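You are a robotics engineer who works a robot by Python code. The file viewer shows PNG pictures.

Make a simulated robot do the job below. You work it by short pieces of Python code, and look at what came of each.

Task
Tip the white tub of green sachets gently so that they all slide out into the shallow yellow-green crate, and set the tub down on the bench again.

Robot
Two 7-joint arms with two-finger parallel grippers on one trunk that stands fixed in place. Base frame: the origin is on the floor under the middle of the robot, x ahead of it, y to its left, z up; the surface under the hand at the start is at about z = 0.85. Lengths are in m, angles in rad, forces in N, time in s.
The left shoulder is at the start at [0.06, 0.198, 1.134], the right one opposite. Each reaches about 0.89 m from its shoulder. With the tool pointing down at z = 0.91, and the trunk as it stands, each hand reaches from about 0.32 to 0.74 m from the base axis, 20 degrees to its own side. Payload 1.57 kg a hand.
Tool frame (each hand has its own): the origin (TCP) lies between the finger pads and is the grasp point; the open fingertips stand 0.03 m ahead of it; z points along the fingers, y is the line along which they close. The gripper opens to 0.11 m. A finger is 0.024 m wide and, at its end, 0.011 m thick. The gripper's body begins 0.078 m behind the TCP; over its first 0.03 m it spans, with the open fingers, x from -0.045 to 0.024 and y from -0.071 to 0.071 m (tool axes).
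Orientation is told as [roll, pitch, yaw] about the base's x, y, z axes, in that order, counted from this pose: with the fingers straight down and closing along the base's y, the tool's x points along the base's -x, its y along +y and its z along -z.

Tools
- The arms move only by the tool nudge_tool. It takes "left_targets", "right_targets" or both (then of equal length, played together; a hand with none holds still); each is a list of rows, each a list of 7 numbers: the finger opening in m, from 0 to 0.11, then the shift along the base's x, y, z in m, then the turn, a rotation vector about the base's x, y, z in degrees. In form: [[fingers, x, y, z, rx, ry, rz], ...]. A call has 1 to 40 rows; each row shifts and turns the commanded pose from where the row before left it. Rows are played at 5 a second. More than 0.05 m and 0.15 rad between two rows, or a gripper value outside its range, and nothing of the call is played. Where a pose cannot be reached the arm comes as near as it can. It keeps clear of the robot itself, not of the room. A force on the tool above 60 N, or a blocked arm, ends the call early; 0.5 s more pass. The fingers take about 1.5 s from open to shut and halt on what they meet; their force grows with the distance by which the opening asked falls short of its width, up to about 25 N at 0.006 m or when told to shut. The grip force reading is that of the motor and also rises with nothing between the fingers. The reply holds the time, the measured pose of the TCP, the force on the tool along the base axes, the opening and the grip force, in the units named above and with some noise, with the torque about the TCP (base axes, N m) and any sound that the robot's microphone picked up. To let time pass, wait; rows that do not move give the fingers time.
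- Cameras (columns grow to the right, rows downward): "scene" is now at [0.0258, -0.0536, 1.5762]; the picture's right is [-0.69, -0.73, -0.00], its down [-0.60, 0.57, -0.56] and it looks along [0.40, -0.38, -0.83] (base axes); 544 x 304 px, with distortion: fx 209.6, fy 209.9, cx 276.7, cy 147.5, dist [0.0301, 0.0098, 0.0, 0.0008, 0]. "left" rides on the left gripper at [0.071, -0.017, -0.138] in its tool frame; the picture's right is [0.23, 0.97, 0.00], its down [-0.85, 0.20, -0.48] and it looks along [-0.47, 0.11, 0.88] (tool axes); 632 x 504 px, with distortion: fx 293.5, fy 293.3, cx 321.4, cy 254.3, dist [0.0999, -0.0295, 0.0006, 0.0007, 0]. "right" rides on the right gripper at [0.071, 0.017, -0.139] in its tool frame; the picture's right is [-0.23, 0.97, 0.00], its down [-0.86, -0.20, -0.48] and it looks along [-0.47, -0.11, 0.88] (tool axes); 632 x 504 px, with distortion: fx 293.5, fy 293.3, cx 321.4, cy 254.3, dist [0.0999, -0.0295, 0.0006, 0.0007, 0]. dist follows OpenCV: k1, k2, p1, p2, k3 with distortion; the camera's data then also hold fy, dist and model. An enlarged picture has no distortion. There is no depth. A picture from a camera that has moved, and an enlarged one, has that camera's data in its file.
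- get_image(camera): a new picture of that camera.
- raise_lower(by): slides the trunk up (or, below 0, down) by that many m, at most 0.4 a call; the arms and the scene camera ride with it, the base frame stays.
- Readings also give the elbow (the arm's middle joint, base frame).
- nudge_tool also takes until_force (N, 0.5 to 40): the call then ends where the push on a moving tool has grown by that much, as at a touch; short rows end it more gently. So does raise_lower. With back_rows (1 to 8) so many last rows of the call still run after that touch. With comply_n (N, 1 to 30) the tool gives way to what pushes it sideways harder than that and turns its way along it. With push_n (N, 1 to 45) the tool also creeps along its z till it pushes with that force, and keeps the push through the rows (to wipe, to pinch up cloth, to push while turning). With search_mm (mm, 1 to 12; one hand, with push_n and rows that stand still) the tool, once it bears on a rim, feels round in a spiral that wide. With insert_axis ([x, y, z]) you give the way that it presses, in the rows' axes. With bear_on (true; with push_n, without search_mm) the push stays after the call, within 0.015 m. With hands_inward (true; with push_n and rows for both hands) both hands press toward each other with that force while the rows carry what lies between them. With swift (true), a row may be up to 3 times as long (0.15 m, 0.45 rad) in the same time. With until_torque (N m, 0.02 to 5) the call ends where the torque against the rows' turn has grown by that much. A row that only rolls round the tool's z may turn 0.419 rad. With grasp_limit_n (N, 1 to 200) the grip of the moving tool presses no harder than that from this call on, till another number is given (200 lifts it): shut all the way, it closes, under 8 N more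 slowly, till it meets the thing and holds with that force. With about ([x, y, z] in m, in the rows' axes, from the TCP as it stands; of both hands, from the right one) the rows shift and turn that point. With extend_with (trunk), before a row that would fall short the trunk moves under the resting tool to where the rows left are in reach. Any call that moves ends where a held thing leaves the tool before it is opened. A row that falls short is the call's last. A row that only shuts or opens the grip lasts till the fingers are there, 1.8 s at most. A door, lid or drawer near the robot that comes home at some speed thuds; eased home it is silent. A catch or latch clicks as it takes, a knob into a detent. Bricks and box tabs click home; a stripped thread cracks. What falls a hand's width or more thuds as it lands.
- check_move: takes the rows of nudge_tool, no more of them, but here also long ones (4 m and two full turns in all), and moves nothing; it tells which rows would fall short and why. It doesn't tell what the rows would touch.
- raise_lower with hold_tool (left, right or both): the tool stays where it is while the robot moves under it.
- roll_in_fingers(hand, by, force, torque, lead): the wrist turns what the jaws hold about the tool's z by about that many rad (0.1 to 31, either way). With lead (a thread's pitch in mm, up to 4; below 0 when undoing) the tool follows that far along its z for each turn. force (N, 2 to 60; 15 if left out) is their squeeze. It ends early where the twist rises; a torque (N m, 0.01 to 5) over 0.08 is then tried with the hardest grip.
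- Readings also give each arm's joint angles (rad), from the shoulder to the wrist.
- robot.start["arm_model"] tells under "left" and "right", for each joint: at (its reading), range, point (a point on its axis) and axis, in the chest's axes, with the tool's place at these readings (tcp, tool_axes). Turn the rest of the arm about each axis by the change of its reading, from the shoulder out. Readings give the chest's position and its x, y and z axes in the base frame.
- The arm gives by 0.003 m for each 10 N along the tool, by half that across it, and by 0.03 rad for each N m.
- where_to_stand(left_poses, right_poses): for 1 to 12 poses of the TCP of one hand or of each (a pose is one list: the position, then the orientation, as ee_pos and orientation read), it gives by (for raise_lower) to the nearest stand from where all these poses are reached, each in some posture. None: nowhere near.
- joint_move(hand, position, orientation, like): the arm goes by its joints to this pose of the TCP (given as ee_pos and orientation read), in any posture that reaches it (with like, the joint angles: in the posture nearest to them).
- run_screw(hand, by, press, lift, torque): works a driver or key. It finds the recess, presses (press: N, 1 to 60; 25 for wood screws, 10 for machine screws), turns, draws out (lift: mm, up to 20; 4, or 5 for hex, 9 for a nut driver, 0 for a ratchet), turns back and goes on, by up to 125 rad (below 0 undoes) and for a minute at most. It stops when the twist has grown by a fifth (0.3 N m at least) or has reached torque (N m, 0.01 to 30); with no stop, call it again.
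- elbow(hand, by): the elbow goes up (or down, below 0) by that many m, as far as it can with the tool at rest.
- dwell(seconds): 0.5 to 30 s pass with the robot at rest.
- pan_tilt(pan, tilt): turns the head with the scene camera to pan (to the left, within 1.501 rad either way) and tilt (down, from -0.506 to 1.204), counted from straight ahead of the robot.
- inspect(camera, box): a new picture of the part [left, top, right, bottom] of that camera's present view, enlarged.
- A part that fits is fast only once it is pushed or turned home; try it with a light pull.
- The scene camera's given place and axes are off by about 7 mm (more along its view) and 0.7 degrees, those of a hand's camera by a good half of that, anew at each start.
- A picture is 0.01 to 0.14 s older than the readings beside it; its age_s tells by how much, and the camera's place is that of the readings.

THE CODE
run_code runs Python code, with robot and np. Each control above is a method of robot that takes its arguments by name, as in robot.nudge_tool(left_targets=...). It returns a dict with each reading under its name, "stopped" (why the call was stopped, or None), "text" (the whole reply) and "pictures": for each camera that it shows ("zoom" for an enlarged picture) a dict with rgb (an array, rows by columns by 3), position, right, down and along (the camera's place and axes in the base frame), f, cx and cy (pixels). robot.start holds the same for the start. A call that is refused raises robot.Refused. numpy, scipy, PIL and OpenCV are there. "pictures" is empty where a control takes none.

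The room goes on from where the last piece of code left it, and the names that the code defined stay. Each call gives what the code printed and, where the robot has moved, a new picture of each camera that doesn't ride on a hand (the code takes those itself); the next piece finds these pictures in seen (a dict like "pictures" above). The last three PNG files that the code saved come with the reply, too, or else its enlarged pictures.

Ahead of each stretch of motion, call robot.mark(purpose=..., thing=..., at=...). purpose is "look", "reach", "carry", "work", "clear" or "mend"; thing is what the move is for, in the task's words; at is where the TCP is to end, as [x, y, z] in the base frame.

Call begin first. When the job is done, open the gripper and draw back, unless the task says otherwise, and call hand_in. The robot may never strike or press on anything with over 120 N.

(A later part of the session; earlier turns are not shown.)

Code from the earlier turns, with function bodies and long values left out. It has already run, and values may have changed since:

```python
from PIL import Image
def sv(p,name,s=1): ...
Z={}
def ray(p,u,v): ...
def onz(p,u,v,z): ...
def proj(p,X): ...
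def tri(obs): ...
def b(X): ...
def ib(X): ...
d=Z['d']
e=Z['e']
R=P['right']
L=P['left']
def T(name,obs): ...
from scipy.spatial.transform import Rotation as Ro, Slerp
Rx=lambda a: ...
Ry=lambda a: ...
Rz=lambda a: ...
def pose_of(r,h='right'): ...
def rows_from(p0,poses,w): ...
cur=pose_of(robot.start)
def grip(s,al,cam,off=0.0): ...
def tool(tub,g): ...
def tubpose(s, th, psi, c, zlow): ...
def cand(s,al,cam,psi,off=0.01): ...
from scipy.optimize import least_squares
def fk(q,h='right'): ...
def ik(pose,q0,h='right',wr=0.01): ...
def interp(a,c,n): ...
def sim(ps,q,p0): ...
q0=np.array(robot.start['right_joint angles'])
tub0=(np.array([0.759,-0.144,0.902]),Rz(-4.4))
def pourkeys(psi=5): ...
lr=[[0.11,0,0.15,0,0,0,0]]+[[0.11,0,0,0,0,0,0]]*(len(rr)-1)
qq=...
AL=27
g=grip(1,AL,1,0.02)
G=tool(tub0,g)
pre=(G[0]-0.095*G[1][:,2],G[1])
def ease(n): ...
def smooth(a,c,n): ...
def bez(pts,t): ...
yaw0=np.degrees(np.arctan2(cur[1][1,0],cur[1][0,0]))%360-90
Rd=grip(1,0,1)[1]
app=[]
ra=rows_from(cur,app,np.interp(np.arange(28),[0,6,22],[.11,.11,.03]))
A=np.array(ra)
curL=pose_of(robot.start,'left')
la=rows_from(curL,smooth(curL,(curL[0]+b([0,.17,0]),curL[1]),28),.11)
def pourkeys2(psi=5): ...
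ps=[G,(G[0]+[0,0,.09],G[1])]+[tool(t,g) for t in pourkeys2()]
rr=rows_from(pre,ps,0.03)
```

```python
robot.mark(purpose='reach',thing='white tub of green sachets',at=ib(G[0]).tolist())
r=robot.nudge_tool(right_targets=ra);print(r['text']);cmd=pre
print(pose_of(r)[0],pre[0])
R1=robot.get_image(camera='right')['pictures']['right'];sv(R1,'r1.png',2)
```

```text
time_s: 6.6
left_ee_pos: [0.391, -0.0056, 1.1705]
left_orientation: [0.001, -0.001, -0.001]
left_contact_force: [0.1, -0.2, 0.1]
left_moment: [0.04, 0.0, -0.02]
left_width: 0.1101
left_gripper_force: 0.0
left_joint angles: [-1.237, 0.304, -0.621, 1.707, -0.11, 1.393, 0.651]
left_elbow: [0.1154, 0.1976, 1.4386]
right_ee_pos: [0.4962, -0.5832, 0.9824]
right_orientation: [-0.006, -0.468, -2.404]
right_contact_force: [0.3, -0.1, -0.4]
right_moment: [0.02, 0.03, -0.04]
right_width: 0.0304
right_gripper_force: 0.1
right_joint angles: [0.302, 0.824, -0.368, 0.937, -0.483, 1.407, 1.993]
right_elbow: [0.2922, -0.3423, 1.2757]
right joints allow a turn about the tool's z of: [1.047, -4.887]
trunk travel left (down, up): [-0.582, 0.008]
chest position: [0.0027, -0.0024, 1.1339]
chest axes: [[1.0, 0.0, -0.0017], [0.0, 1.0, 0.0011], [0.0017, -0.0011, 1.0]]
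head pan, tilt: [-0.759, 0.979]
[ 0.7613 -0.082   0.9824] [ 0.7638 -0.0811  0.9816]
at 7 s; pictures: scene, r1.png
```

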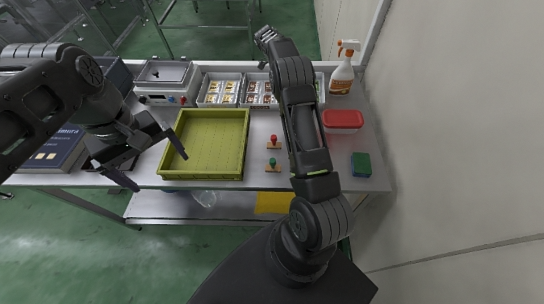

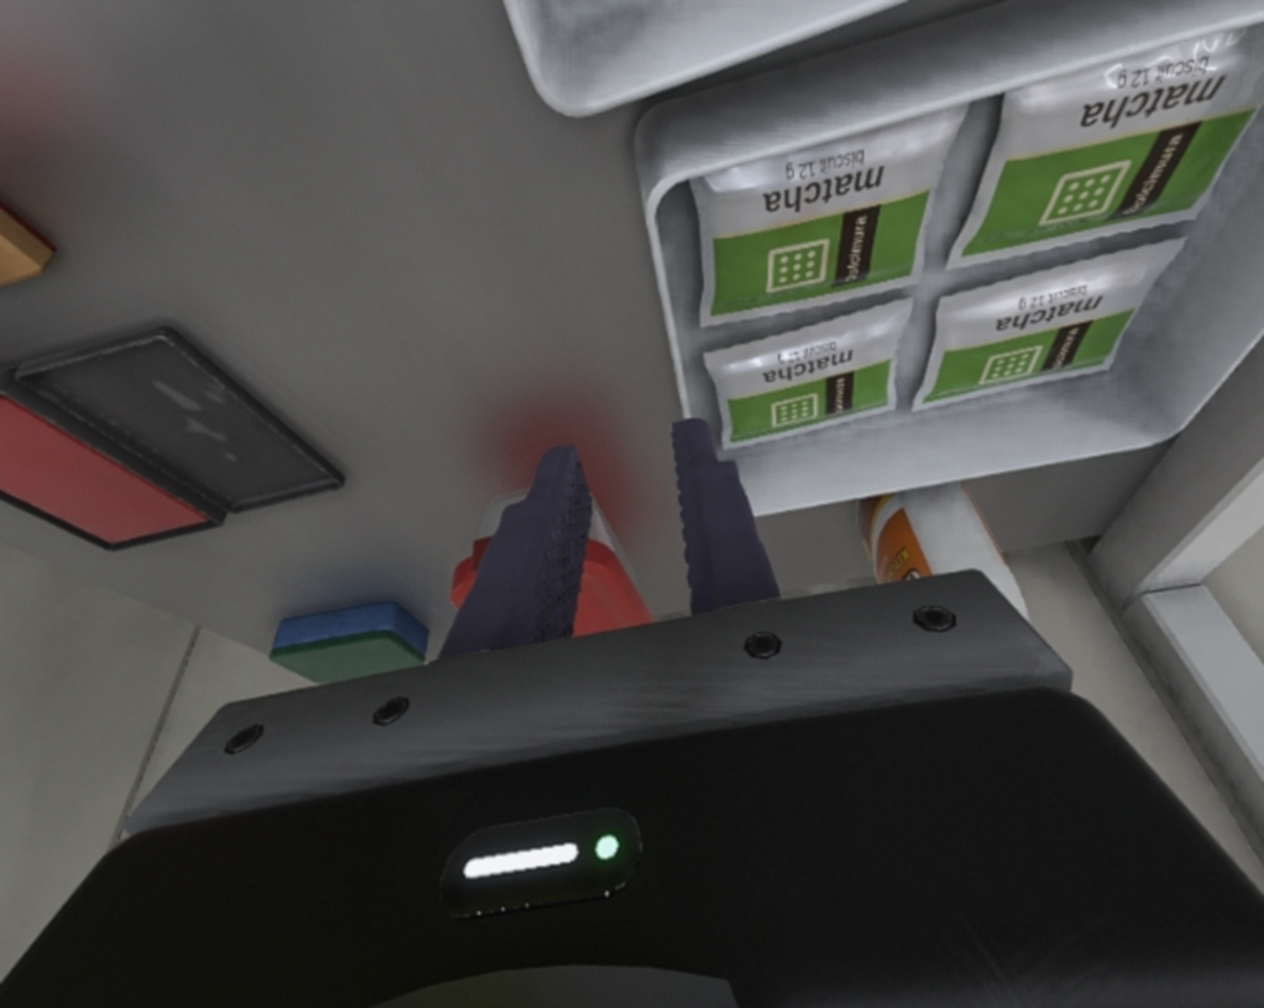

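```python
r1=r
def o(p,u,v,s): return (p,(u+.5)/s-.5,(v+.5)/s-.5)
D=lambda u,v:('s',)+o(d,u,v,2.5);E=lambda u,v:('s',)+o(e,u,v,2.5);Zb=lambda u,v:('s',)+o(Z['b'],u,v,1)
H1=lambda u,v:('r',)+o(R1,u,v,2);H0=lambda u,v:('r',)+o(R,u,v,2);HL=lambda u,v:('l',)+o(L,u,v,1.5)
pts={'s1':[H1(921,275),D(655,428)],'s2':[H1(913,298),D(678,432)],'s3':[H1(895,408),D(909,434)],'s4':[H1(947,267),D(643,407)],'s5':[H1(1195,219),D(663,220)],
's6':[H1(939,297),D(686,405)],'s7':[H1(1187,237),D(685,216)],'s8':[H1(912,411),D(920,413)],'s9':[H1(1109,369),D(906,223)],
'i1':[H1(798,265),D(567,530)],'i2':[H1(795,410),D(846,540),H0(570,633)],'i3':[H1(1086,194),D(579,308)],'i4':[H1(1010,365),D(840,317)],
'ink1':[H1(166,329),Zb(355,193)],'ink2':[H1(345,483),Zb(411,194),H0(742,433)],'ink3':[H1(110,549),Zb(415,255),H0(863,278)],'ink4':[Zb(355,255),H0(975,358)],
'gst':[E(1283,540),H0(1075,441),HL(80,35)],'cnr':[E(995,655),H0(1240,457),HL(272,160)],'cnl':[E(240,650),HL(477,424)],'cfr':[E(1071,77),HL(20,355)],'cfoot':[E(1013,727),H0(1183,430),HL(297,157)]}
def corr(p,x):
    A=np.stack([p['right'],p['down'],p['along']],1);q=dict(p);q['position']=p['position']+A@x[:3]
    A=A@Ro.from_rotvec(x[3:]).as_matrix();q['right'],q['down'],q['along']=A.T;return q
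idx={'s':0,'r':6,'l':12}
def bundle(pts):
    names=list(pts);X0=np.array([tri([ob[1:] for ob in pts[n]])[0] for n in names])
    fing=[(R1,r1,-1,(574,447)),(R1,r1,1,(673,425)),(R,robot.start,-1,(456,471)),(R,robot.start,1,(803,395))]
    def f(x):
        res=[x[0:3]/.007,x[3:6]/.009,x[6:9]/.003,x[9:12]/.006,x[12:15]/.003,x[15:18]/.006,[(x[18]-.008)/.005,(x[19]-.03)/.003]]
        for i,n in enumerate(names):
            for c,p,u,v in pts[n]: res.append((proj(corr(p,x[idx[c]:idx[c]+6]),x[20+3*i:23+3*i])[0]-[u,v])/1.2)
        for p,rd,s,uv in fing:
            t,Q=pose_of(rd);res.append((proj(corr(p,x[6:12]),ib(t+Q@[x[18],s*rd['right_width']/2,x[19]]))[0]-o(p,*uv,2)[1:])/1.2)
        return np.concatenate(res)
    s=least_squares(f,np.r_[np.zeros(18),.008,.03,X0.ravel()],loss='soft_l1');x=s.x
    print(x[:18].reshape(3,6),x[18:20],np.sqrt(np.mean(s.fun**2)))
    for i,n in enumerate(names): print(n,b(x[20+3*i:23+3*i]))
    return x
xb=bundle(pts)
R1c=corr(R1,xb[6:12]);dc=corr(d,xb[:6]);ec=corr(e,xb[:6])
for z in [.895,.9,.905]:
    print(z)
    for n,uv in [('near',(651,215)),('near',(668,320)),('near',(686,410)),('left',(750,157)),('left',(1150,48)),('right',(780,508)),('right',(1100,451))]: print('  hand',n,b(onz(*o(R1c,*uv,2),z)))
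    for n,uv in [('near',(400,558)),('near',(940,585)),('left',(353,500)),('left',(390,120)),('right',(997,540)),('right',(977,140)),('far',(700,84))]: print('  scene',n,b(onz(*o(dc,*uv,2.5),z)))
```

```text
[[-0.0053  0.0021 -0.0061  0.0134 -0.0105  0.0083]
 [ 0.0046 -0.0022 -0.003   0.003   0.0007 -0.0025]
 [-0.0043  0.0011  0.0003 -0.001  -0.0026 -0.003 ]] [0.011  0.0312] 0.47992912344930394
s1 [ 0.8859 -0.1425  0.8541]
s2 [ 0.8817 -0.1497  0.8569]
s3 [ 0.8801 -0.2222  0.8561]
s4 [ 0.8943 -0.1395  0.8563]
s5 [ 0.9858 -0.1526  0.8572]
s6 [ 0.8924 -0.1527  0.8582]
s7 [ 0.9853 -0.1597  0.8587]
s8 [ 0.8885 -0.2265  0.8573]
s9 [ 0.9817 -0.2327  0.8577]
i1 [ 0.8333 -0.1117  0.8611]
i2 [ 0.8273 -0.1962  0.8611]
i3 [ 0.937  -0.1216  0.8613]
i4 [ 0.9295 -0.2049  0.8619]
ink1 [ 0.5829 -0.0622  0.8528]
ink2 [ 0.5776 -0.1705  0.8521]
ink3 [ 0.4374 -0.165   0.8603]
ink4 [ 0.4398 -0.056   0.8576]
gst [0.4523 0.0088 0.9167]
cnr [0.4062 0.1249 0.9033]
cnl [0.4007 0.4163 0.926 ]
cfr [0.7345 0.1192 0.8996]
cfoot [0.4032 0.1255 0.8501]
0.895
  hand near [ 0.7844 -0.0541  0.895 ]
  hand near [ 0.7803 -0.0925  0.895 ]
  hand near [ 0.7766 -0.1395  0.895 ]
  hand left [ 0.8156 -0.0479  0.895 ]
  hand left [ 0.9177 -0.0578  0.895 ]
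  hand right [ 0.8086 -0.2323  0.895 ]
  hand right [ 0.9646 -0.2475  0.895 ]
  scene near [ 0.7851 -0.0579  0.895 ]
  scene near [ 0.7715 -0.2127  0.895 ]
  scene left [ 0.8097 -0.0448  0.895 ]
  scene left [ 0.9886 -0.0608  0.895 ]
  scene right [ 0.7898 -0.2314  0.895 ]
  scene right [ 0.9746 -0.2491  0.895 ]
  scene far [ 1.0054 -0.1626  0.895 ]
0.9
  hand near [ 0.7847 -0.0514  0.9   ]
  hand near [ 0.7807 -0.0886  0.9   ]
  hand near [ 0.7771 -0.1344  0.9   ]
  hand left [ 0.815  -0.0453  0.9   ]
  hand left [ 0.9142 -0.0549  0.9   ]
  hand right [ 0.8082 -0.2246  0.9   ]
  hand right [ 0.9598 -0.2393  0.9   ]
  scene near [ 0.7797 -0.0576  0.9   ]
  scene near [ 0.7662 -0.2112  0.9   ]
  scene left [ 0.8042 -0.0446  0.9   ]
  scene left [ 0.9817 -0.0605  0.9   ]
  scene right [ 0.7844 -0.2298  0.9   ]
  scene right [ 0.9678 -0.2474  0.9   ]
  scene far [ 0.9984 -0.1615  0.9   ]
0.905
  hand near [ 0.7849 -0.0486  0.905 ]
  hand near [ 0.781  -0.0848  0.905 ]
  hand near [ 0.7775 -0.1292  0.905 ]
  hand left [ 0.8143 -0.0427  0.905 ]
  hand left [ 0.9107 -0.052   0.905 ]
  hand right [ 0.8078 -0.2168  0.905 ]
  hand right [ 0.955  -0.2311  0.905 ]
  scene near [ 0.7743 -0.0573  0.905 ]
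  scene near [ 0.761  -0.2098  0.905 ]
  scene left [ 0.7986 -0.0444  0.905 ]
  scene left [ 0.9749 -0.0601  0.905 ]
  scene right [ 0.779  -0.2283  0.905 ]
  scene right [ 0.9611 -0.2457  0.905 ]
  scene far [ 0.9915 -0.1605  0.905 ]
at 7 s; pictures: none, as the robot has not moved
```

```python
for uv in [(700,326),(703,353),(724,449),(692,185)]: print('sachet near edge',b(onz(*o(R1c,*uv,2),.857)))
TL,TW,TH=0.23,0.186,0.046
tub0=(np.array([0.7772,-0.137,0.895]),Rz(-5.4))
g=(np.array([0,0.025,-0.001]),grip(1,AL,1)[1]);G=tool(tub0,g)
s=Slerp([0,1],Ro.from_matrix([pre[1],G[1]]))
ps=[(bez([pre[0],G[0]-0.07*G[1][:,2],G[0]-0.04*G[1][:,2],G[0]],t),s(t).as_matrix()) for t in ease(12)]
rw=rows_from(cmd,ps,0.022)
print(robot.check_move(right_targets=rw)['text'])
robot.mark(purpose='reach',thing='white tub of green sachets',at=ib(G[0]).tolist())
r=robot.nudge_tool(right_targets=rw);cmd=G
def show(r):
    print(r['stopped'],'t',r['time_s'],'pos',pose_of(r)[0],'cmd',cmd[0],'rot err',Ro.from_matrix(pose_of(r)[1]@cmd[1].T).as_rotvec(degrees=True))
    print('F',b(r['right_contact_force']),'M',b(r['right_moment']),'w',r['right_width'],r['right_gripper_force'],'q',r['right_joint angles'],'el',b(r['right_elbow']))
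    for l in r['text'].split('\n'):
        if not l.startswith(('left_','right_','chest','head','trunk','time')): print(l)
show(r)
R2=robot.get_image(camera='right')['pictures']['right'];sv(R2,'r2.png',2);r2=r
```

```text
sachet near edge [ 0.7905 -0.1299  0.857 ]
sachet near edge [ 0.7888 -0.1453  0.857 ]
sachet near edge [ 0.7869 -0.2175  0.857 ]
sachet near edge [ 0.7994 -0.07    0.857 ]
every row is in reach
None t 9.4 pos [ 0.7768 -0.1116  0.896 ] cmd [ 0.7796 -0.1121  0.894 ] rot err [ 0.1277 -0.0121 -0.0244]
F [ 0.2178  0.2064 -0.4   ] M [ 0.0065 -0.0214  0.02  ] w 0.0213 0.1 q [0.415, 0.981, -0.374, 0.869, -0.452, 1.278, 1.995] el [ 0.4694 -0.0507  1.2262]
right joints allow a turn about the tool's z of: [1.222, -5.061]
at 9 s; pictures: scene, r2.png
```

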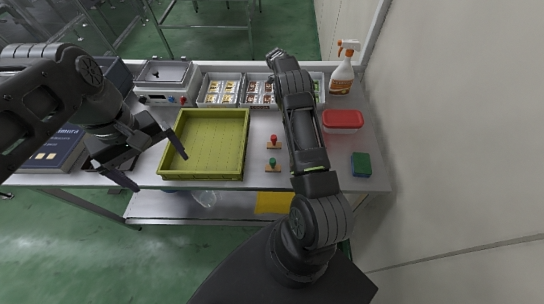

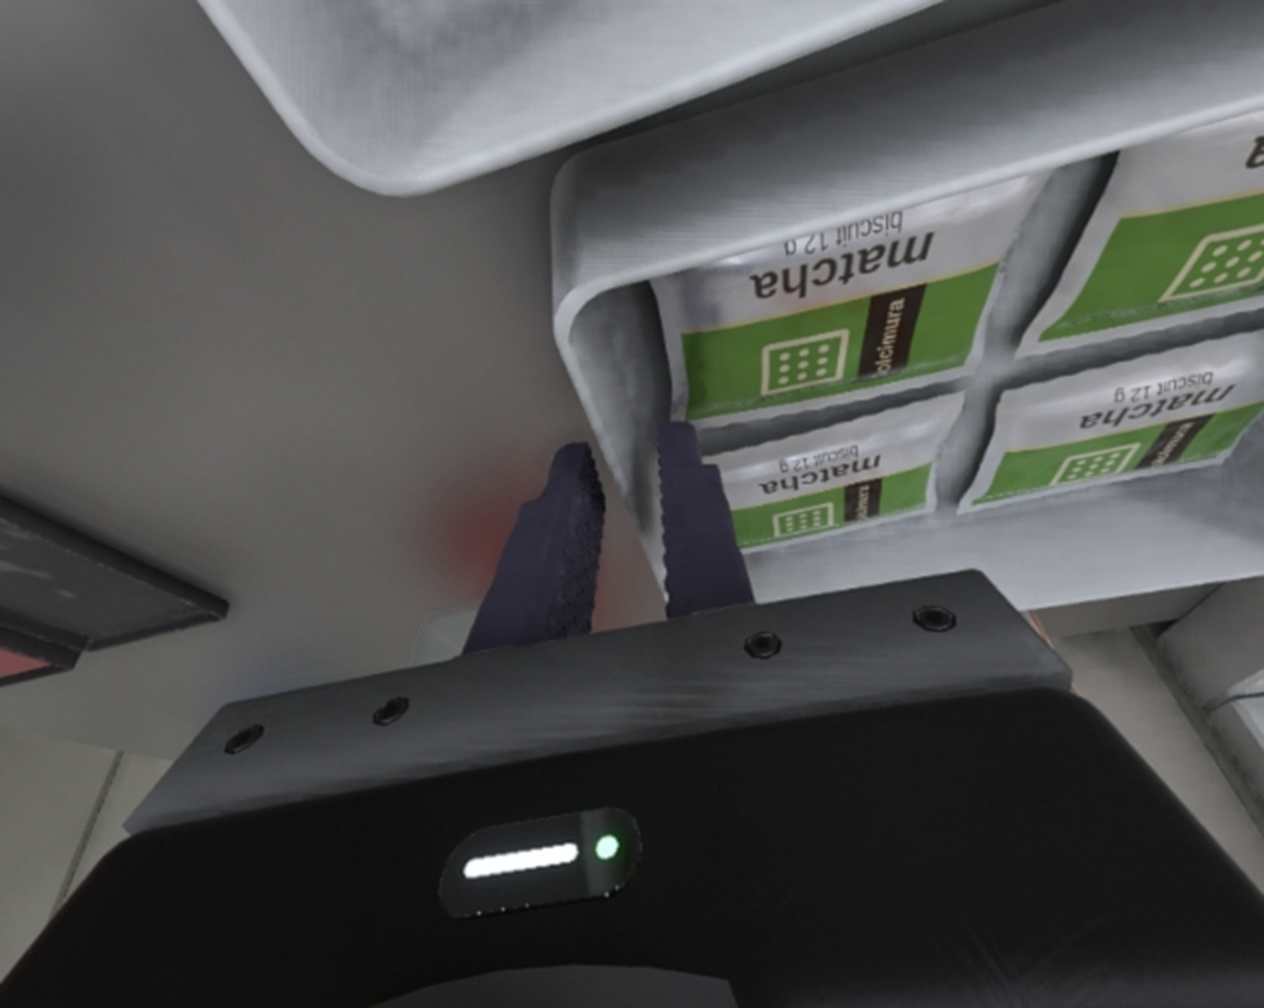

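```python
H2=lambda u,v:('r',)+o(R2,u,v,2)
pts['i1'].append(H2(804,363));pts['i2'].append(H2(803,520));pts['i4'].append(H2(1096,465));pts['s1'].append(H2(975,374));pts['s2'].append(H2(966,391));pts['s3'].append(H2(935,512));pts['s4'].append(H2(1013,357));pts['s6'].append(H2(1002,391));pts['s8'].append(H2(956,514));pts['ink2'].append(H2(229,609))
xb=bundle(pts)
R1c=corr(R1,xb[6:12]);R2c=corr(R2,xb[6:12]);dc=corr(d,xb[:6]);ec=corr(e,xb[:6]);Lc=corr(L,xb[12:18])
for z in [.892,.895,.898]:
    print(z)
    for n,uv in [('near',(651,215)),('near',(686,410)),('left',(750,157)),('right',(780,508))]: print('  h1',n,b(onz(*o(R1c,*uv,2),z)))
    for n,uv in [('near',(570,365)),('near',(612,465)),('near',(655,565)),('left',(700,256)),('left',(1100,147)),('right',(1100,600))]: print('  h2',n,b(onz(*o(R2c,*uv,2),z)))
for z in [.9,.91]:
    for uv in [(461,75),(1071,77),(995,655),(240,650),(478,94),(1043,96),(968,634),(272,628)]: print('crate',b(onz(*o(ec,*uv,2.5),z)))
for uv in [(520,165),(1035,168),(355,628)]: print('floor',b(onz(*o(ec,*uv,2.5),.855)))
```

```text
[[-0.0049  0.003  -0.0066  0.0138 -0.011   0.0084]
 [ 0.0046 -0.0026 -0.0032  0.0029  0.0007 -0.0032]
 [-0.0037  0.001   0.0002 -0.0009 -0.0025 -0.0029]] [0.0114 0.0312] 0.5097125724627045
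s1 [ 0.8844 -0.1424  0.8556]
s2 [ 0.8824 -0.1498  0.8558]
s3 [ 0.8803 -0.2222  0.8555]
s4 [ 0.894  -0.1394  0.8561]
s5 [ 0.9863 -0.1526  0.8564]
s6 [ 0.8928 -0.1527  0.8573]
s7 [ 0.9859 -0.1597  0.8579]
s8 [ 0.8886 -0.2265  0.8566]
s9 [ 0.9822 -0.2329  0.857 ]
i1 [ 0.8335 -0.1117  0.8607]
i2 [ 0.8273 -0.1962  0.8605]
i3 [ 0.9374 -0.1216  0.8605]
i4 [ 0.9306 -0.2051  0.8609]
ink1 [ 0.5825 -0.0621  0.8524]
ink2 [ 0.5774 -0.1703  0.8503]
ink3 [ 0.4369 -0.1651  0.86  ]
ink4 [ 0.4393 -0.056   0.857 ]
gst [0.4519 0.0088 0.9163]
cnr [0.4057 0.1251 0.9028]
cnl [0.4003 0.4168 0.9254]
cfr [0.7342 0.1194 0.8993]
cfoot [0.4027 0.1256 0.8496]
0.892
  h1 near [ 0.7843 -0.0553  0.892 ]
  h1 near [ 0.7764 -0.1421  0.892 ]
  h1 left [ 0.816 -0.049  0.892]
  h1 right [ 0.809  -0.2363  0.892 ]
  h2 near [ 0.782  -0.0623  0.892 ]
  h2 near [ 0.7792 -0.0957  0.892 ]
  h2 near [ 0.775 -0.149  0.892]
  h2 left [ 0.8123 -0.0487  0.892 ]
  h2 left [ 0.8748 -0.0548  0.892 ]
  h2 right [ 0.9312 -0.2574  0.892 ]
0.895
  h1 near [ 0.7845 -0.0536  0.895 ]
  h1 near [ 0.7767 -0.139   0.895 ]
  h1 left [ 0.8156 -0.0474  0.895 ]
  h1 right [ 0.8087 -0.2317  0.895 ]
  h2 near [ 0.7829 -0.0599  0.895 ]
  h2 near [ 0.7802 -0.0922  0.895 ]
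  h2 near [ 0.7761 -0.1439  0.895 ]
  h2 left [ 0.8123 -0.0467  0.895 ]
  h2 left [ 0.8728 -0.0526  0.895 ]
  h2 right [ 0.9274 -0.2488  0.895 ]
0.898
  h1 near [ 0.7846 -0.052   0.898 ]
  h1 near [ 0.777  -0.1359  0.898 ]
  h1 left [ 0.8152 -0.0458  0.898 ]
  h1 right [ 0.8085 -0.227   0.898 ]
  h2 near [ 0.7838 -0.0575  0.898 ]
  h2 near [ 0.7812 -0.0887  0.898 ]
  h2 near [ 0.7773 -0.1387  0.898 ]
  h2 left [ 0.8122 -0.0448  0.898 ]
  h2 left [ 0.8708 -0.0504  0.898 ]
  h2 right [ 0.9236 -0.2402  0.898 ]
crate [0.7394 0.4273 0.9   ]
crate [0.7334 0.1192 0.9   ]
crate [0.409  0.1256 0.9   ]
crate [0.4139 0.4335 0.9   ]
crate [0.726  0.4153 0.9   ]
crate [0.7204 0.1322 0.9   ]
crate [0.4187 0.1376 0.9   ]
crate [0.4239 0.4236 0.9   ]
crate [0.7292 0.4208 0.91  ]
crate [0.7233 0.1172 0.91  ]
crate [0.4037 0.1236 0.91  ]
crate [0.4085 0.4269 0.91  ]
crate [0.716 0.409 0.91 ]
crate [0.7106 0.13   0.91  ]
crate [0.4133 0.1353 0.91  ]
crate [0.4184 0.4171 0.91  ]
floor [0.7195 0.4091 0.855 ]
floor [0.7137 0.1419 0.855 ]
floor [0.4484 0.4162 0.855 ]
at 9 s; pictures: none, as the robot has not moved
```

```python
G=(G[0]+[0.0015,-0.001,-0.003],G[1])
robot.mark(purpose='reach',thing='white tub of green sachets',at=ib(G[0]).tolist())
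r=robot.nudge_tool(right_targets=rows_from(cmd,[G],0.016)+[[0,0,0,0,0,0,0]]*3);cmd=G;show(r);rg=r
R3=robot.get_image(camera='right')['pictures']['right'];sv(R3,'r3.png',2)
if r['right_gripper_force']>15 and r['stopped'] is None:
    up=(G[0]+[0,0,.035],G[1])
    robot.mark(purpose='carry',thing='white tub of green sachets',at=ib(up[0]).tolist())
    r=robot.nudge_tool(right_targets=rows_from(cmd,smooth(cmd,up,6),0));cmd=up;show(r);r4=r
    R4=robot.get_image(camera='right')['pictures']['right'];sv(R4,'r4.png',2)
```

```text
None t 10.7 pos [ 0.7792 -0.1137  0.8927] cmd [ 0.7811 -0.1131  0.891 ] rot err [ 0.1277 -0.0121 -0.0244]
F [ 0.2789 -0.149   0.6   ] M [-0.0141  0.0004 -0.02  ] w 0.0028 25.3 q [0.422, 0.995, -0.372, 0.846, -0.45, 1.283, 1.99] el [ 0.4733 -0.0516  1.2211]
right joints allow a turn about the tool's z of: [1.222, -5.061]
None t 12.4 pos [ 0.7781 -0.1122  0.9273] cmd [ 0.7811 -0.1131  0.926 ] rot err [ 0.1373  0.0896 -0.0763]
F [ 0.3477 -0.2216  0.2   ] M [ 0.0562 -0.0157  0.02  ] w 0.0027 3.8 q [0.398, 0.937, -0.379, 0.855, -0.45, 1.333, 1.969] el [ 0.467  -0.0536  1.2415]
right joints allow a turn about the tool's z of: [1.222, -5.061]
at 12 s; pictures: scene, r3.png, r4.png
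```

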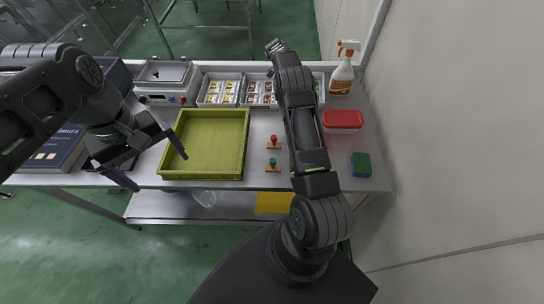

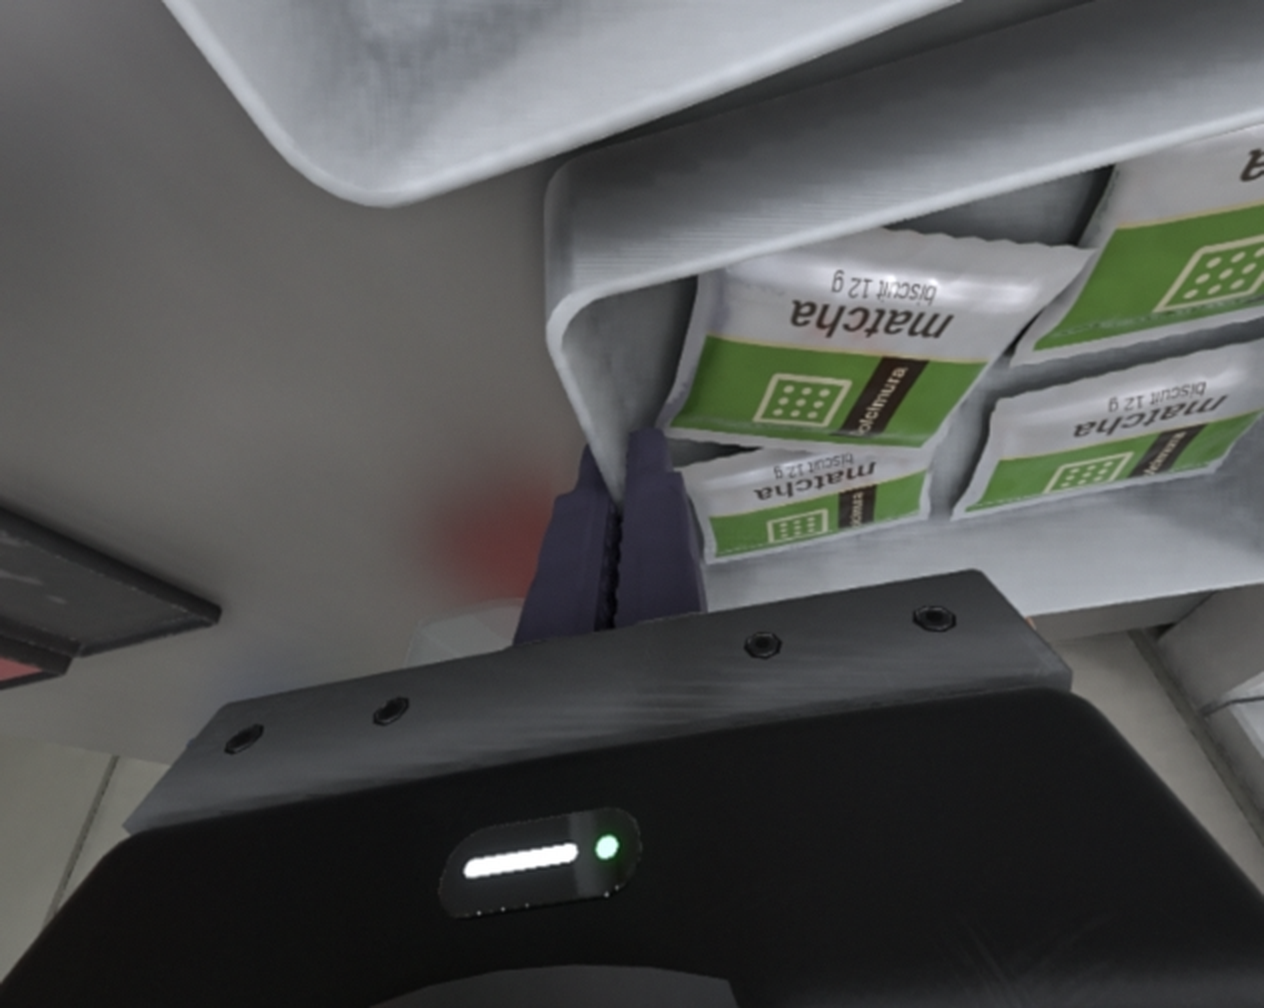

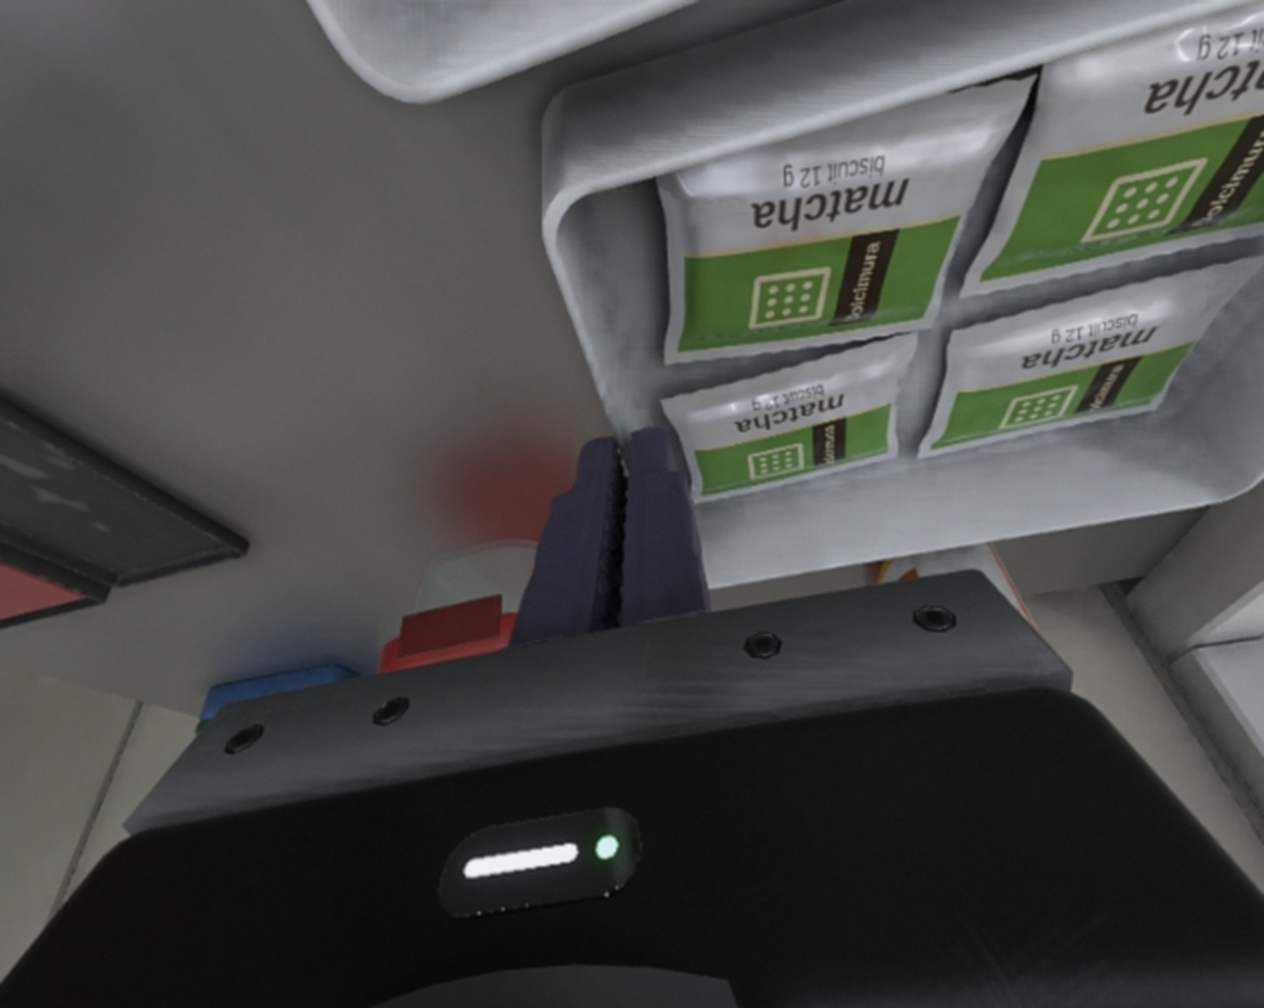

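```python
print(rg['text']);print(r4['text'])
z=robot.inspect(camera='right',box=[250,150,380,290]);print(z['text']);sv(z['pictures']['zoom'],'z1.png',1.6)
r=robot.dwell(seconds=0.5);show(r)
z=robot.inspect(camera='right',box=[250,150,380,290]);sv(z['pictures']['zoom'],'z2.png',1.6)
```

```text
time_s: 10.7
left_ee_pos: [0.3911, -0.0056, 1.1704]
left_orientation: [0.001, -0.001, -0.001]
left_contact_force: [-0.2, -0.4, 0.5]
left_mean force: [-0.15, 0.08, -0.11]
left_moment: [0.01, 0.06, -0.02]
left_width: 0.1101
left_gripper_force: 0.0
left_joint angles: [-1.237, 0.304, -0.621, 1.707, -0.11, 1.393, 0.651]
left_elbow: [0.1154, 0.1976, 1.4386]
right_ee_pos: [0.4874, -0.6185, 0.8927]
right_orientation: [0.0, -0.469, -2.424]
right_contact_force: [0.1, -0.3, 0.6]
right_mean force: [0.28, -0.4, 0.34]
right_moment: [-0.01, 0.01, -0.02]
right_width: 0.0028
right_gripper_force: 25.3
right_joint angles: [0.422, 0.995, -0.372, 0.846, -0.45, 1.283, 1.99]
right_elbow: [0.3081, -0.363, 1.2211]
right joints allow a turn about the tool's z of: [1.222, -5.061]
trunk travel left (down, up): [-0.582, 0.008]
chest position: [0.0028, -0.0025, 1.1339]
chest axes: [[1.0, 0.0, -0.0017], [0.0, 1.0, 0.0013], [0.0017, -0.0013, 1.0]]
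head pan, tilt: [-0.759, 0.979]
time_s: 12.4
left_ee_pos: [0.3911, -0.0056, 1.1705]
left_orientation: [0.001, -0.001, -0.001]
left_contact_force: [-0.7, -0.5, -1.1]
left_moment: [0.03, -0.04, -0.02]
left_width: 0.1101
left_gripper_force: 0.0
left_joint angles: [-1.237, 0.304, -0.621, 1.707, -0.11, 1.393, 0.651]
left_elbow: [0.1154, 0.1976, 1.4386]
right_ee_pos: [0.4876, -0.6166, 0.9273]
right_orientation: [-0.002, -0.469, -2.424]
right_contact_force: [0.1, -0.4, 0.2]
right_moment: [0.03, -0.05, 0.02]
right_width: 0.0027
right_gripper_force: 3.8
right_joint angles: [0.398, 0.937, -0.379, 0.855, -0.45, 1.333, 1.969]
right_elbow: [0.3021, -0.3602, 1.2415]
right joints allow a turn about the tool's z of: [1.222, -5.061]
trunk travel left (down, up): [-0.582, 0.008]
chest position: [0.0027, -0.0025, 1.1339]
chest axes: [[1.0, 0.0, -0.0017], [0.0, 1.0, 0.0012], [0.0017, -0.0012, 1.0]]
head pan, tilt: [-0.759, 0.979]
3.63 times; it has an f, cx and cy of its own
None t 12.9 pos [ 0.7783 -0.1122  0.9273] cmd [ 0.7811 -0.1131  0.926 ] rot err [ 0.1373  0.0896 -0.0763]
F [0.1528 0.4203 1.3   ] M [-0.0061  0.0355 -0.01  ] w 0.0021 24.5 q [0.398, 0.941, -0.379, 0.852, -0.449, 1.335, 1.967] el [ 0.467  -0.0536  1.2415]
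at 13 s; pictures: scene, z1.png, z2.png
```

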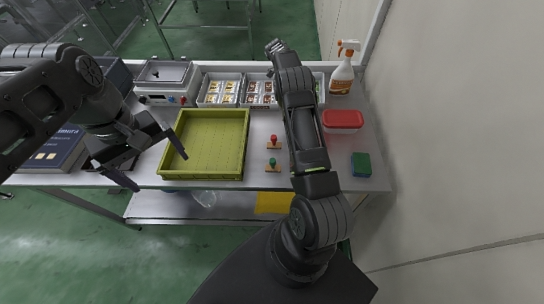

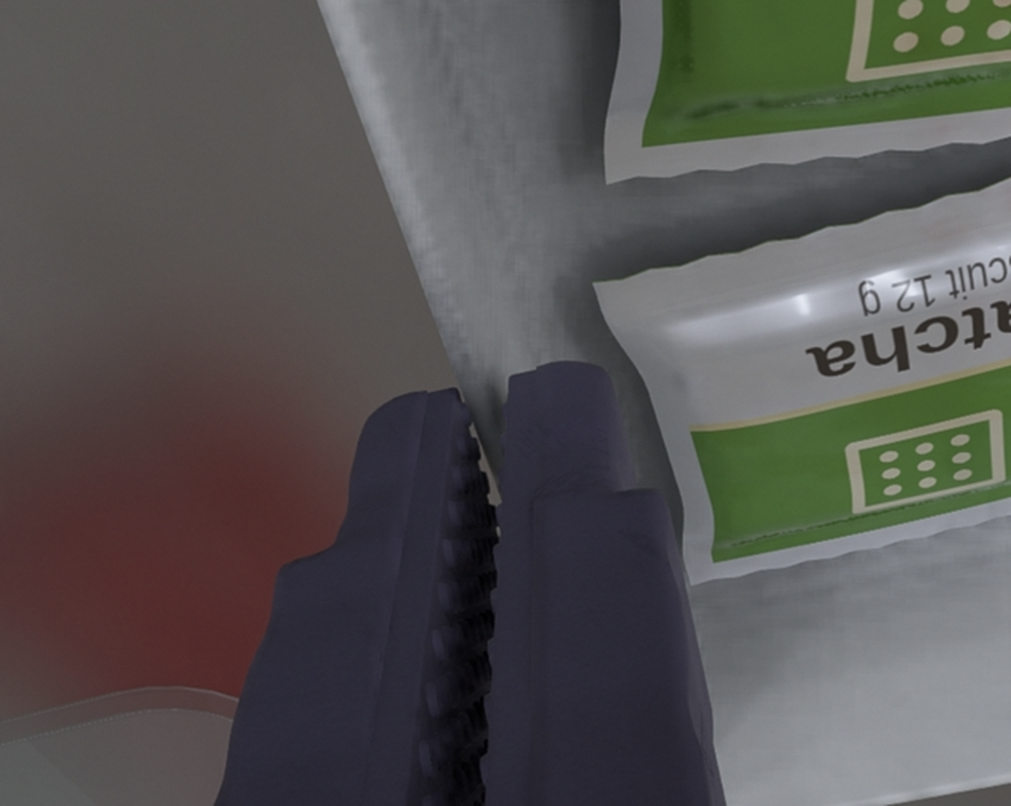

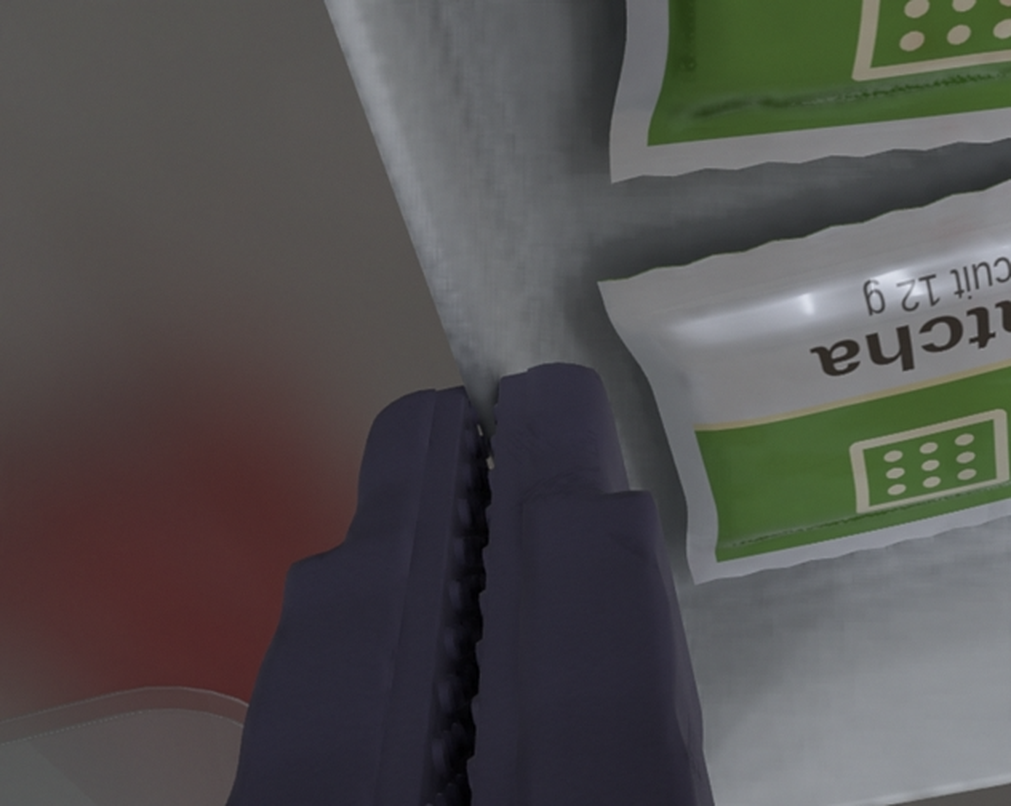

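```python
R4c=corr(R4,xb[6:12])
for n,uv,z in [('i2',(776,460),.8605),('i3',(1142,200),.8605),('i4',(1040,407),.8609),('s4',(958,297),.8561),('s8',(917,457),.8566),('s3',(897,455),.8555),('nl corner',(663,364),.857),('nr corner',(661,399),.857),('near',(556,255),.895),('near',(600,385),.895),('left',(700,156),.895),('left',(1100,37),.895)]:
    print(n,b(onz(*o(R4c,*uv,2),z)))
R5=robot.get_image(camera='right')['pictures']['right']
print(R3['age_s'],R4['age_s'])
Image.fromarray(np.hstack([p['rgb'][190:320,250:370] for p in (R3,R4,R5)])).resize((1440,520),Image.LANCZOS).save('cmp.png')
```

```text
i2 [ 0.8249 -0.1955  0.8605]
i3 [ 0.9348 -0.1221  0.8605]
i4 [ 0.928  -0.2059  0.8609]
s4 [ 0.8917 -0.1405  0.8561]
s8 [ 0.8854 -0.2255  0.8566]
s3 [ 0.8772 -0.2216  0.8555]
nl corner [ 0.793  -0.1286  0.857 ]
nr corner [ 0.7878 -0.1446  0.857 ]
near [ 0.7835 -0.0567  0.895 ]
near [ 0.7792 -0.0957  0.895 ]
left [ 0.8182 -0.0481  0.895 ]
left [ 0.889  -0.0548  0.895 ]
0.047 0.025
at 13 s; pictures: cmp.png
```

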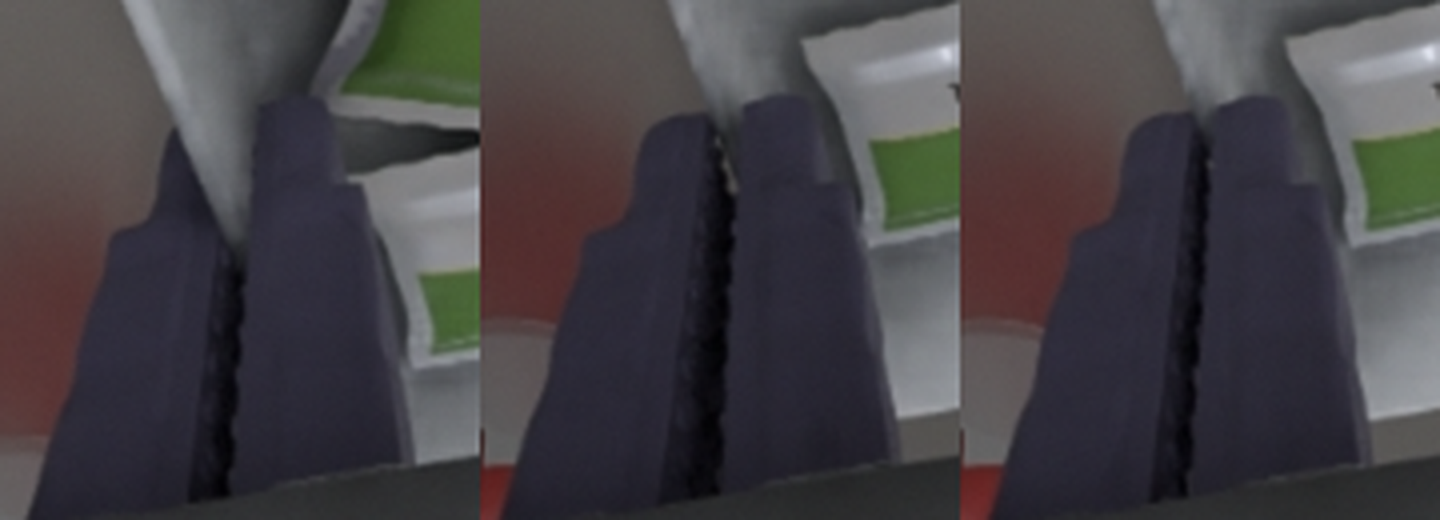

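```python
G=(G[0]+[0,0,0.003],G[1])
robot.mark(purpose='mend',thing='white tub of green sachets',at=ib(G[0]).tolist())
r=robot.nudge_tool(right_targets=[[0.014,0,0,0,0,0,0]]*2+rows_from(cmd,smooth(cmd,G,7),0.014));cmd=G;show(r)
R6=robot.get_image(camera='right')['pictures']['right']
if r['stopped'] is None and abs(r['right_contact_force'][2])<3:
    r=robot.nudge_tool(right_targets=[[0.0,0,0,0,0,0,0]]*3);show(r)
    r=robot.nudge_tool(right_targets=[[0.0,0,0,0,0,0,0]]*2);show(r);rg=r
R7=robot.get_image(camera='right')['pictures']['right'];sv(R7,'r7.png',2)
```

```text
None t 15.5 pos [ 0.7789 -0.1125  0.8943] cmd [ 0.7811 -0.1131  0.894 ] rot err [0.142  0.1406 0.0124]
F [ 0.2675 -0.5731 -1.1   ] M [-0.021   0.0076  0.03  ] w 0.0142 0.0 q [0.415, 0.991, -0.38, 0.852, -0.442, 1.285, 1.988] el [ 0.4685 -0.0507  1.224 ]
right joints allow a turn about the tool's z of: [1.222, -5.061]
None t 16.6 pos [ 0.78   -0.1121  0.8952] cmd [ 0.7811 -0.1131  0.894 ] rot err [ 0.1373  0.0896 -0.0763]
F [-0.8368  0.4469 -0.4   ] M [-0.0298 -0.0558  0.    ] w 0.0024 24.9 q [0.415, 0.993, -0.38, 0.848, -0.442, 1.286, 1.986] el [ 0.4685 -0.0507  1.224 ]
right joints allow a turn about the tool's z of: [1.222, -5.061]
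None t 17.1 pos [ 0.7801 -0.112   0.8952] cmd [ 0.7811 -0.1131  0.894 ] rot err [ 0.1373  0.0896 -0.0763]
F [-0.7794 -0.0498 -0.1   ] M [-0.0882 -0.125   0.01  ] w 0.0024 24.9 q [0.415, 0.993, -0.38, 0.848, -0.442, 1.286, 1.986] el [ 0.4685 -0.0507  1.224 ]
right joints allow a turn about the tool's z of: [1.222, -5.061]
at 17 s; pictures: scene, r7.png
```

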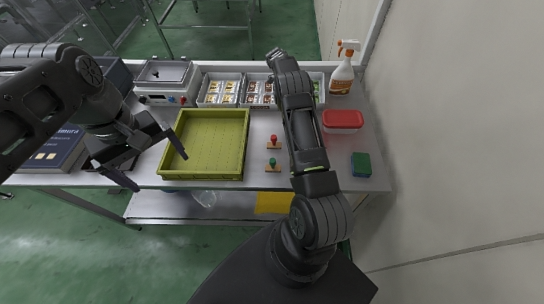

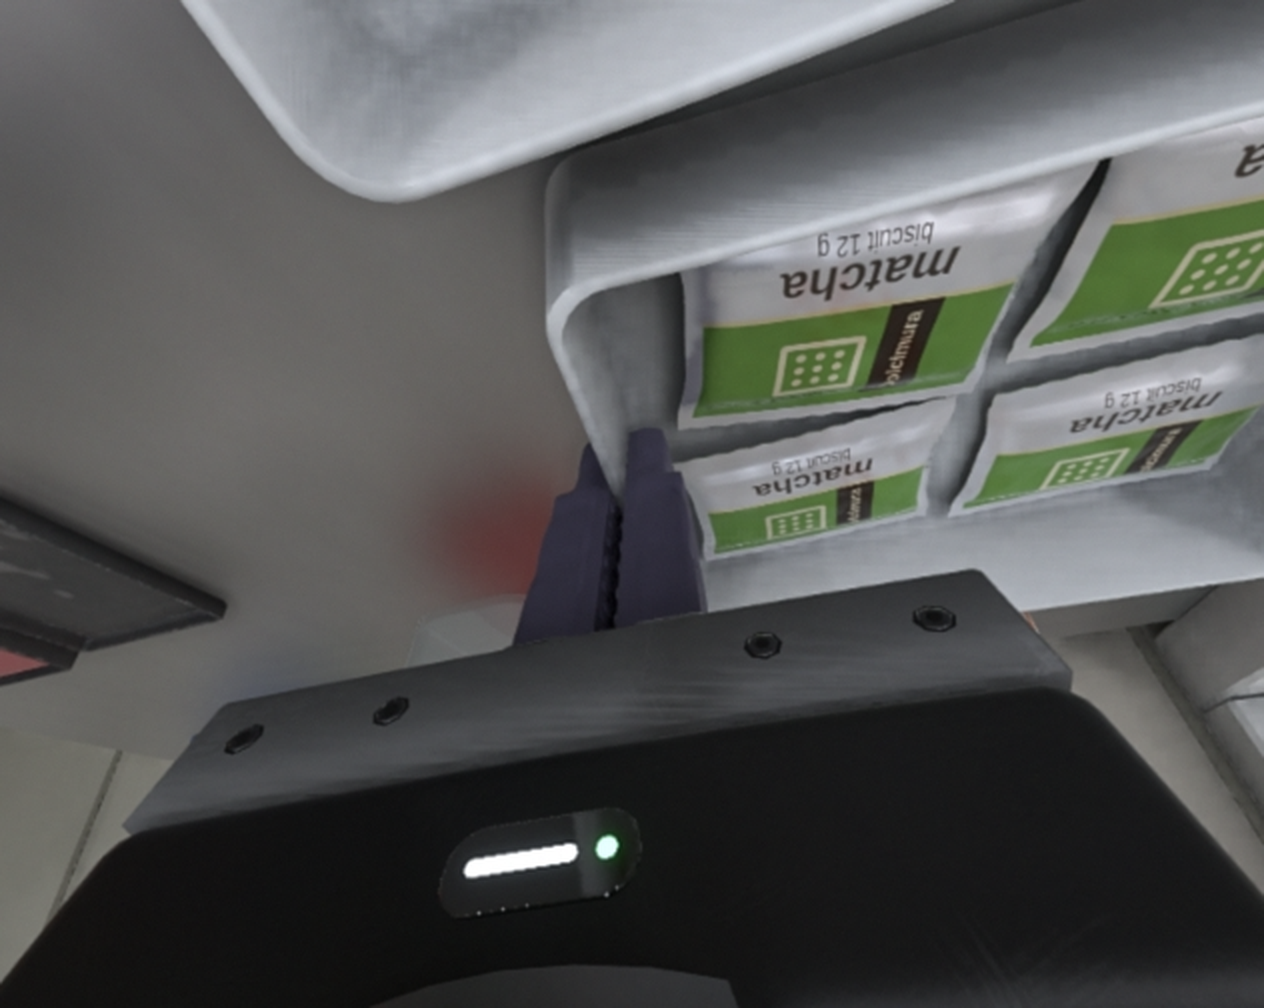

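```python
up=(G[0]+[0,0,.012],G[1])
robot.mark(purpose='carry',thing='white tub of green sachets',at=ib(G[0]+[0,0,.09]).tolist())
r=robot.nudge_tool(right_targets=rows_from(cmd,smooth(cmd,up,4),0));cmd=up;show(r);r8=r
R8=robot.get_image(camera='right')['pictures']['right'];sv(R8,'r8.png',2)
```

```text
None t 18.2 pos [ 0.7789 -0.1137  0.9069] cmd [ 0.7811 -0.1131  0.906 ] rot err [0.2317 0.4917 0.0028]
F [ 0.4317  0.2713 -1.    ] M [0.0336 0.1972 0.03  ] w 0.0024 24.9 q [0.41, 0.972, -0.38, 0.85, -0.44, 1.309, 1.974] el [ 0.4729 -0.0532  1.2285]
right joints allow a turn about the tool's z of: [1.222, -5.061]
at 18 s; pictures: scene, r8.png
```

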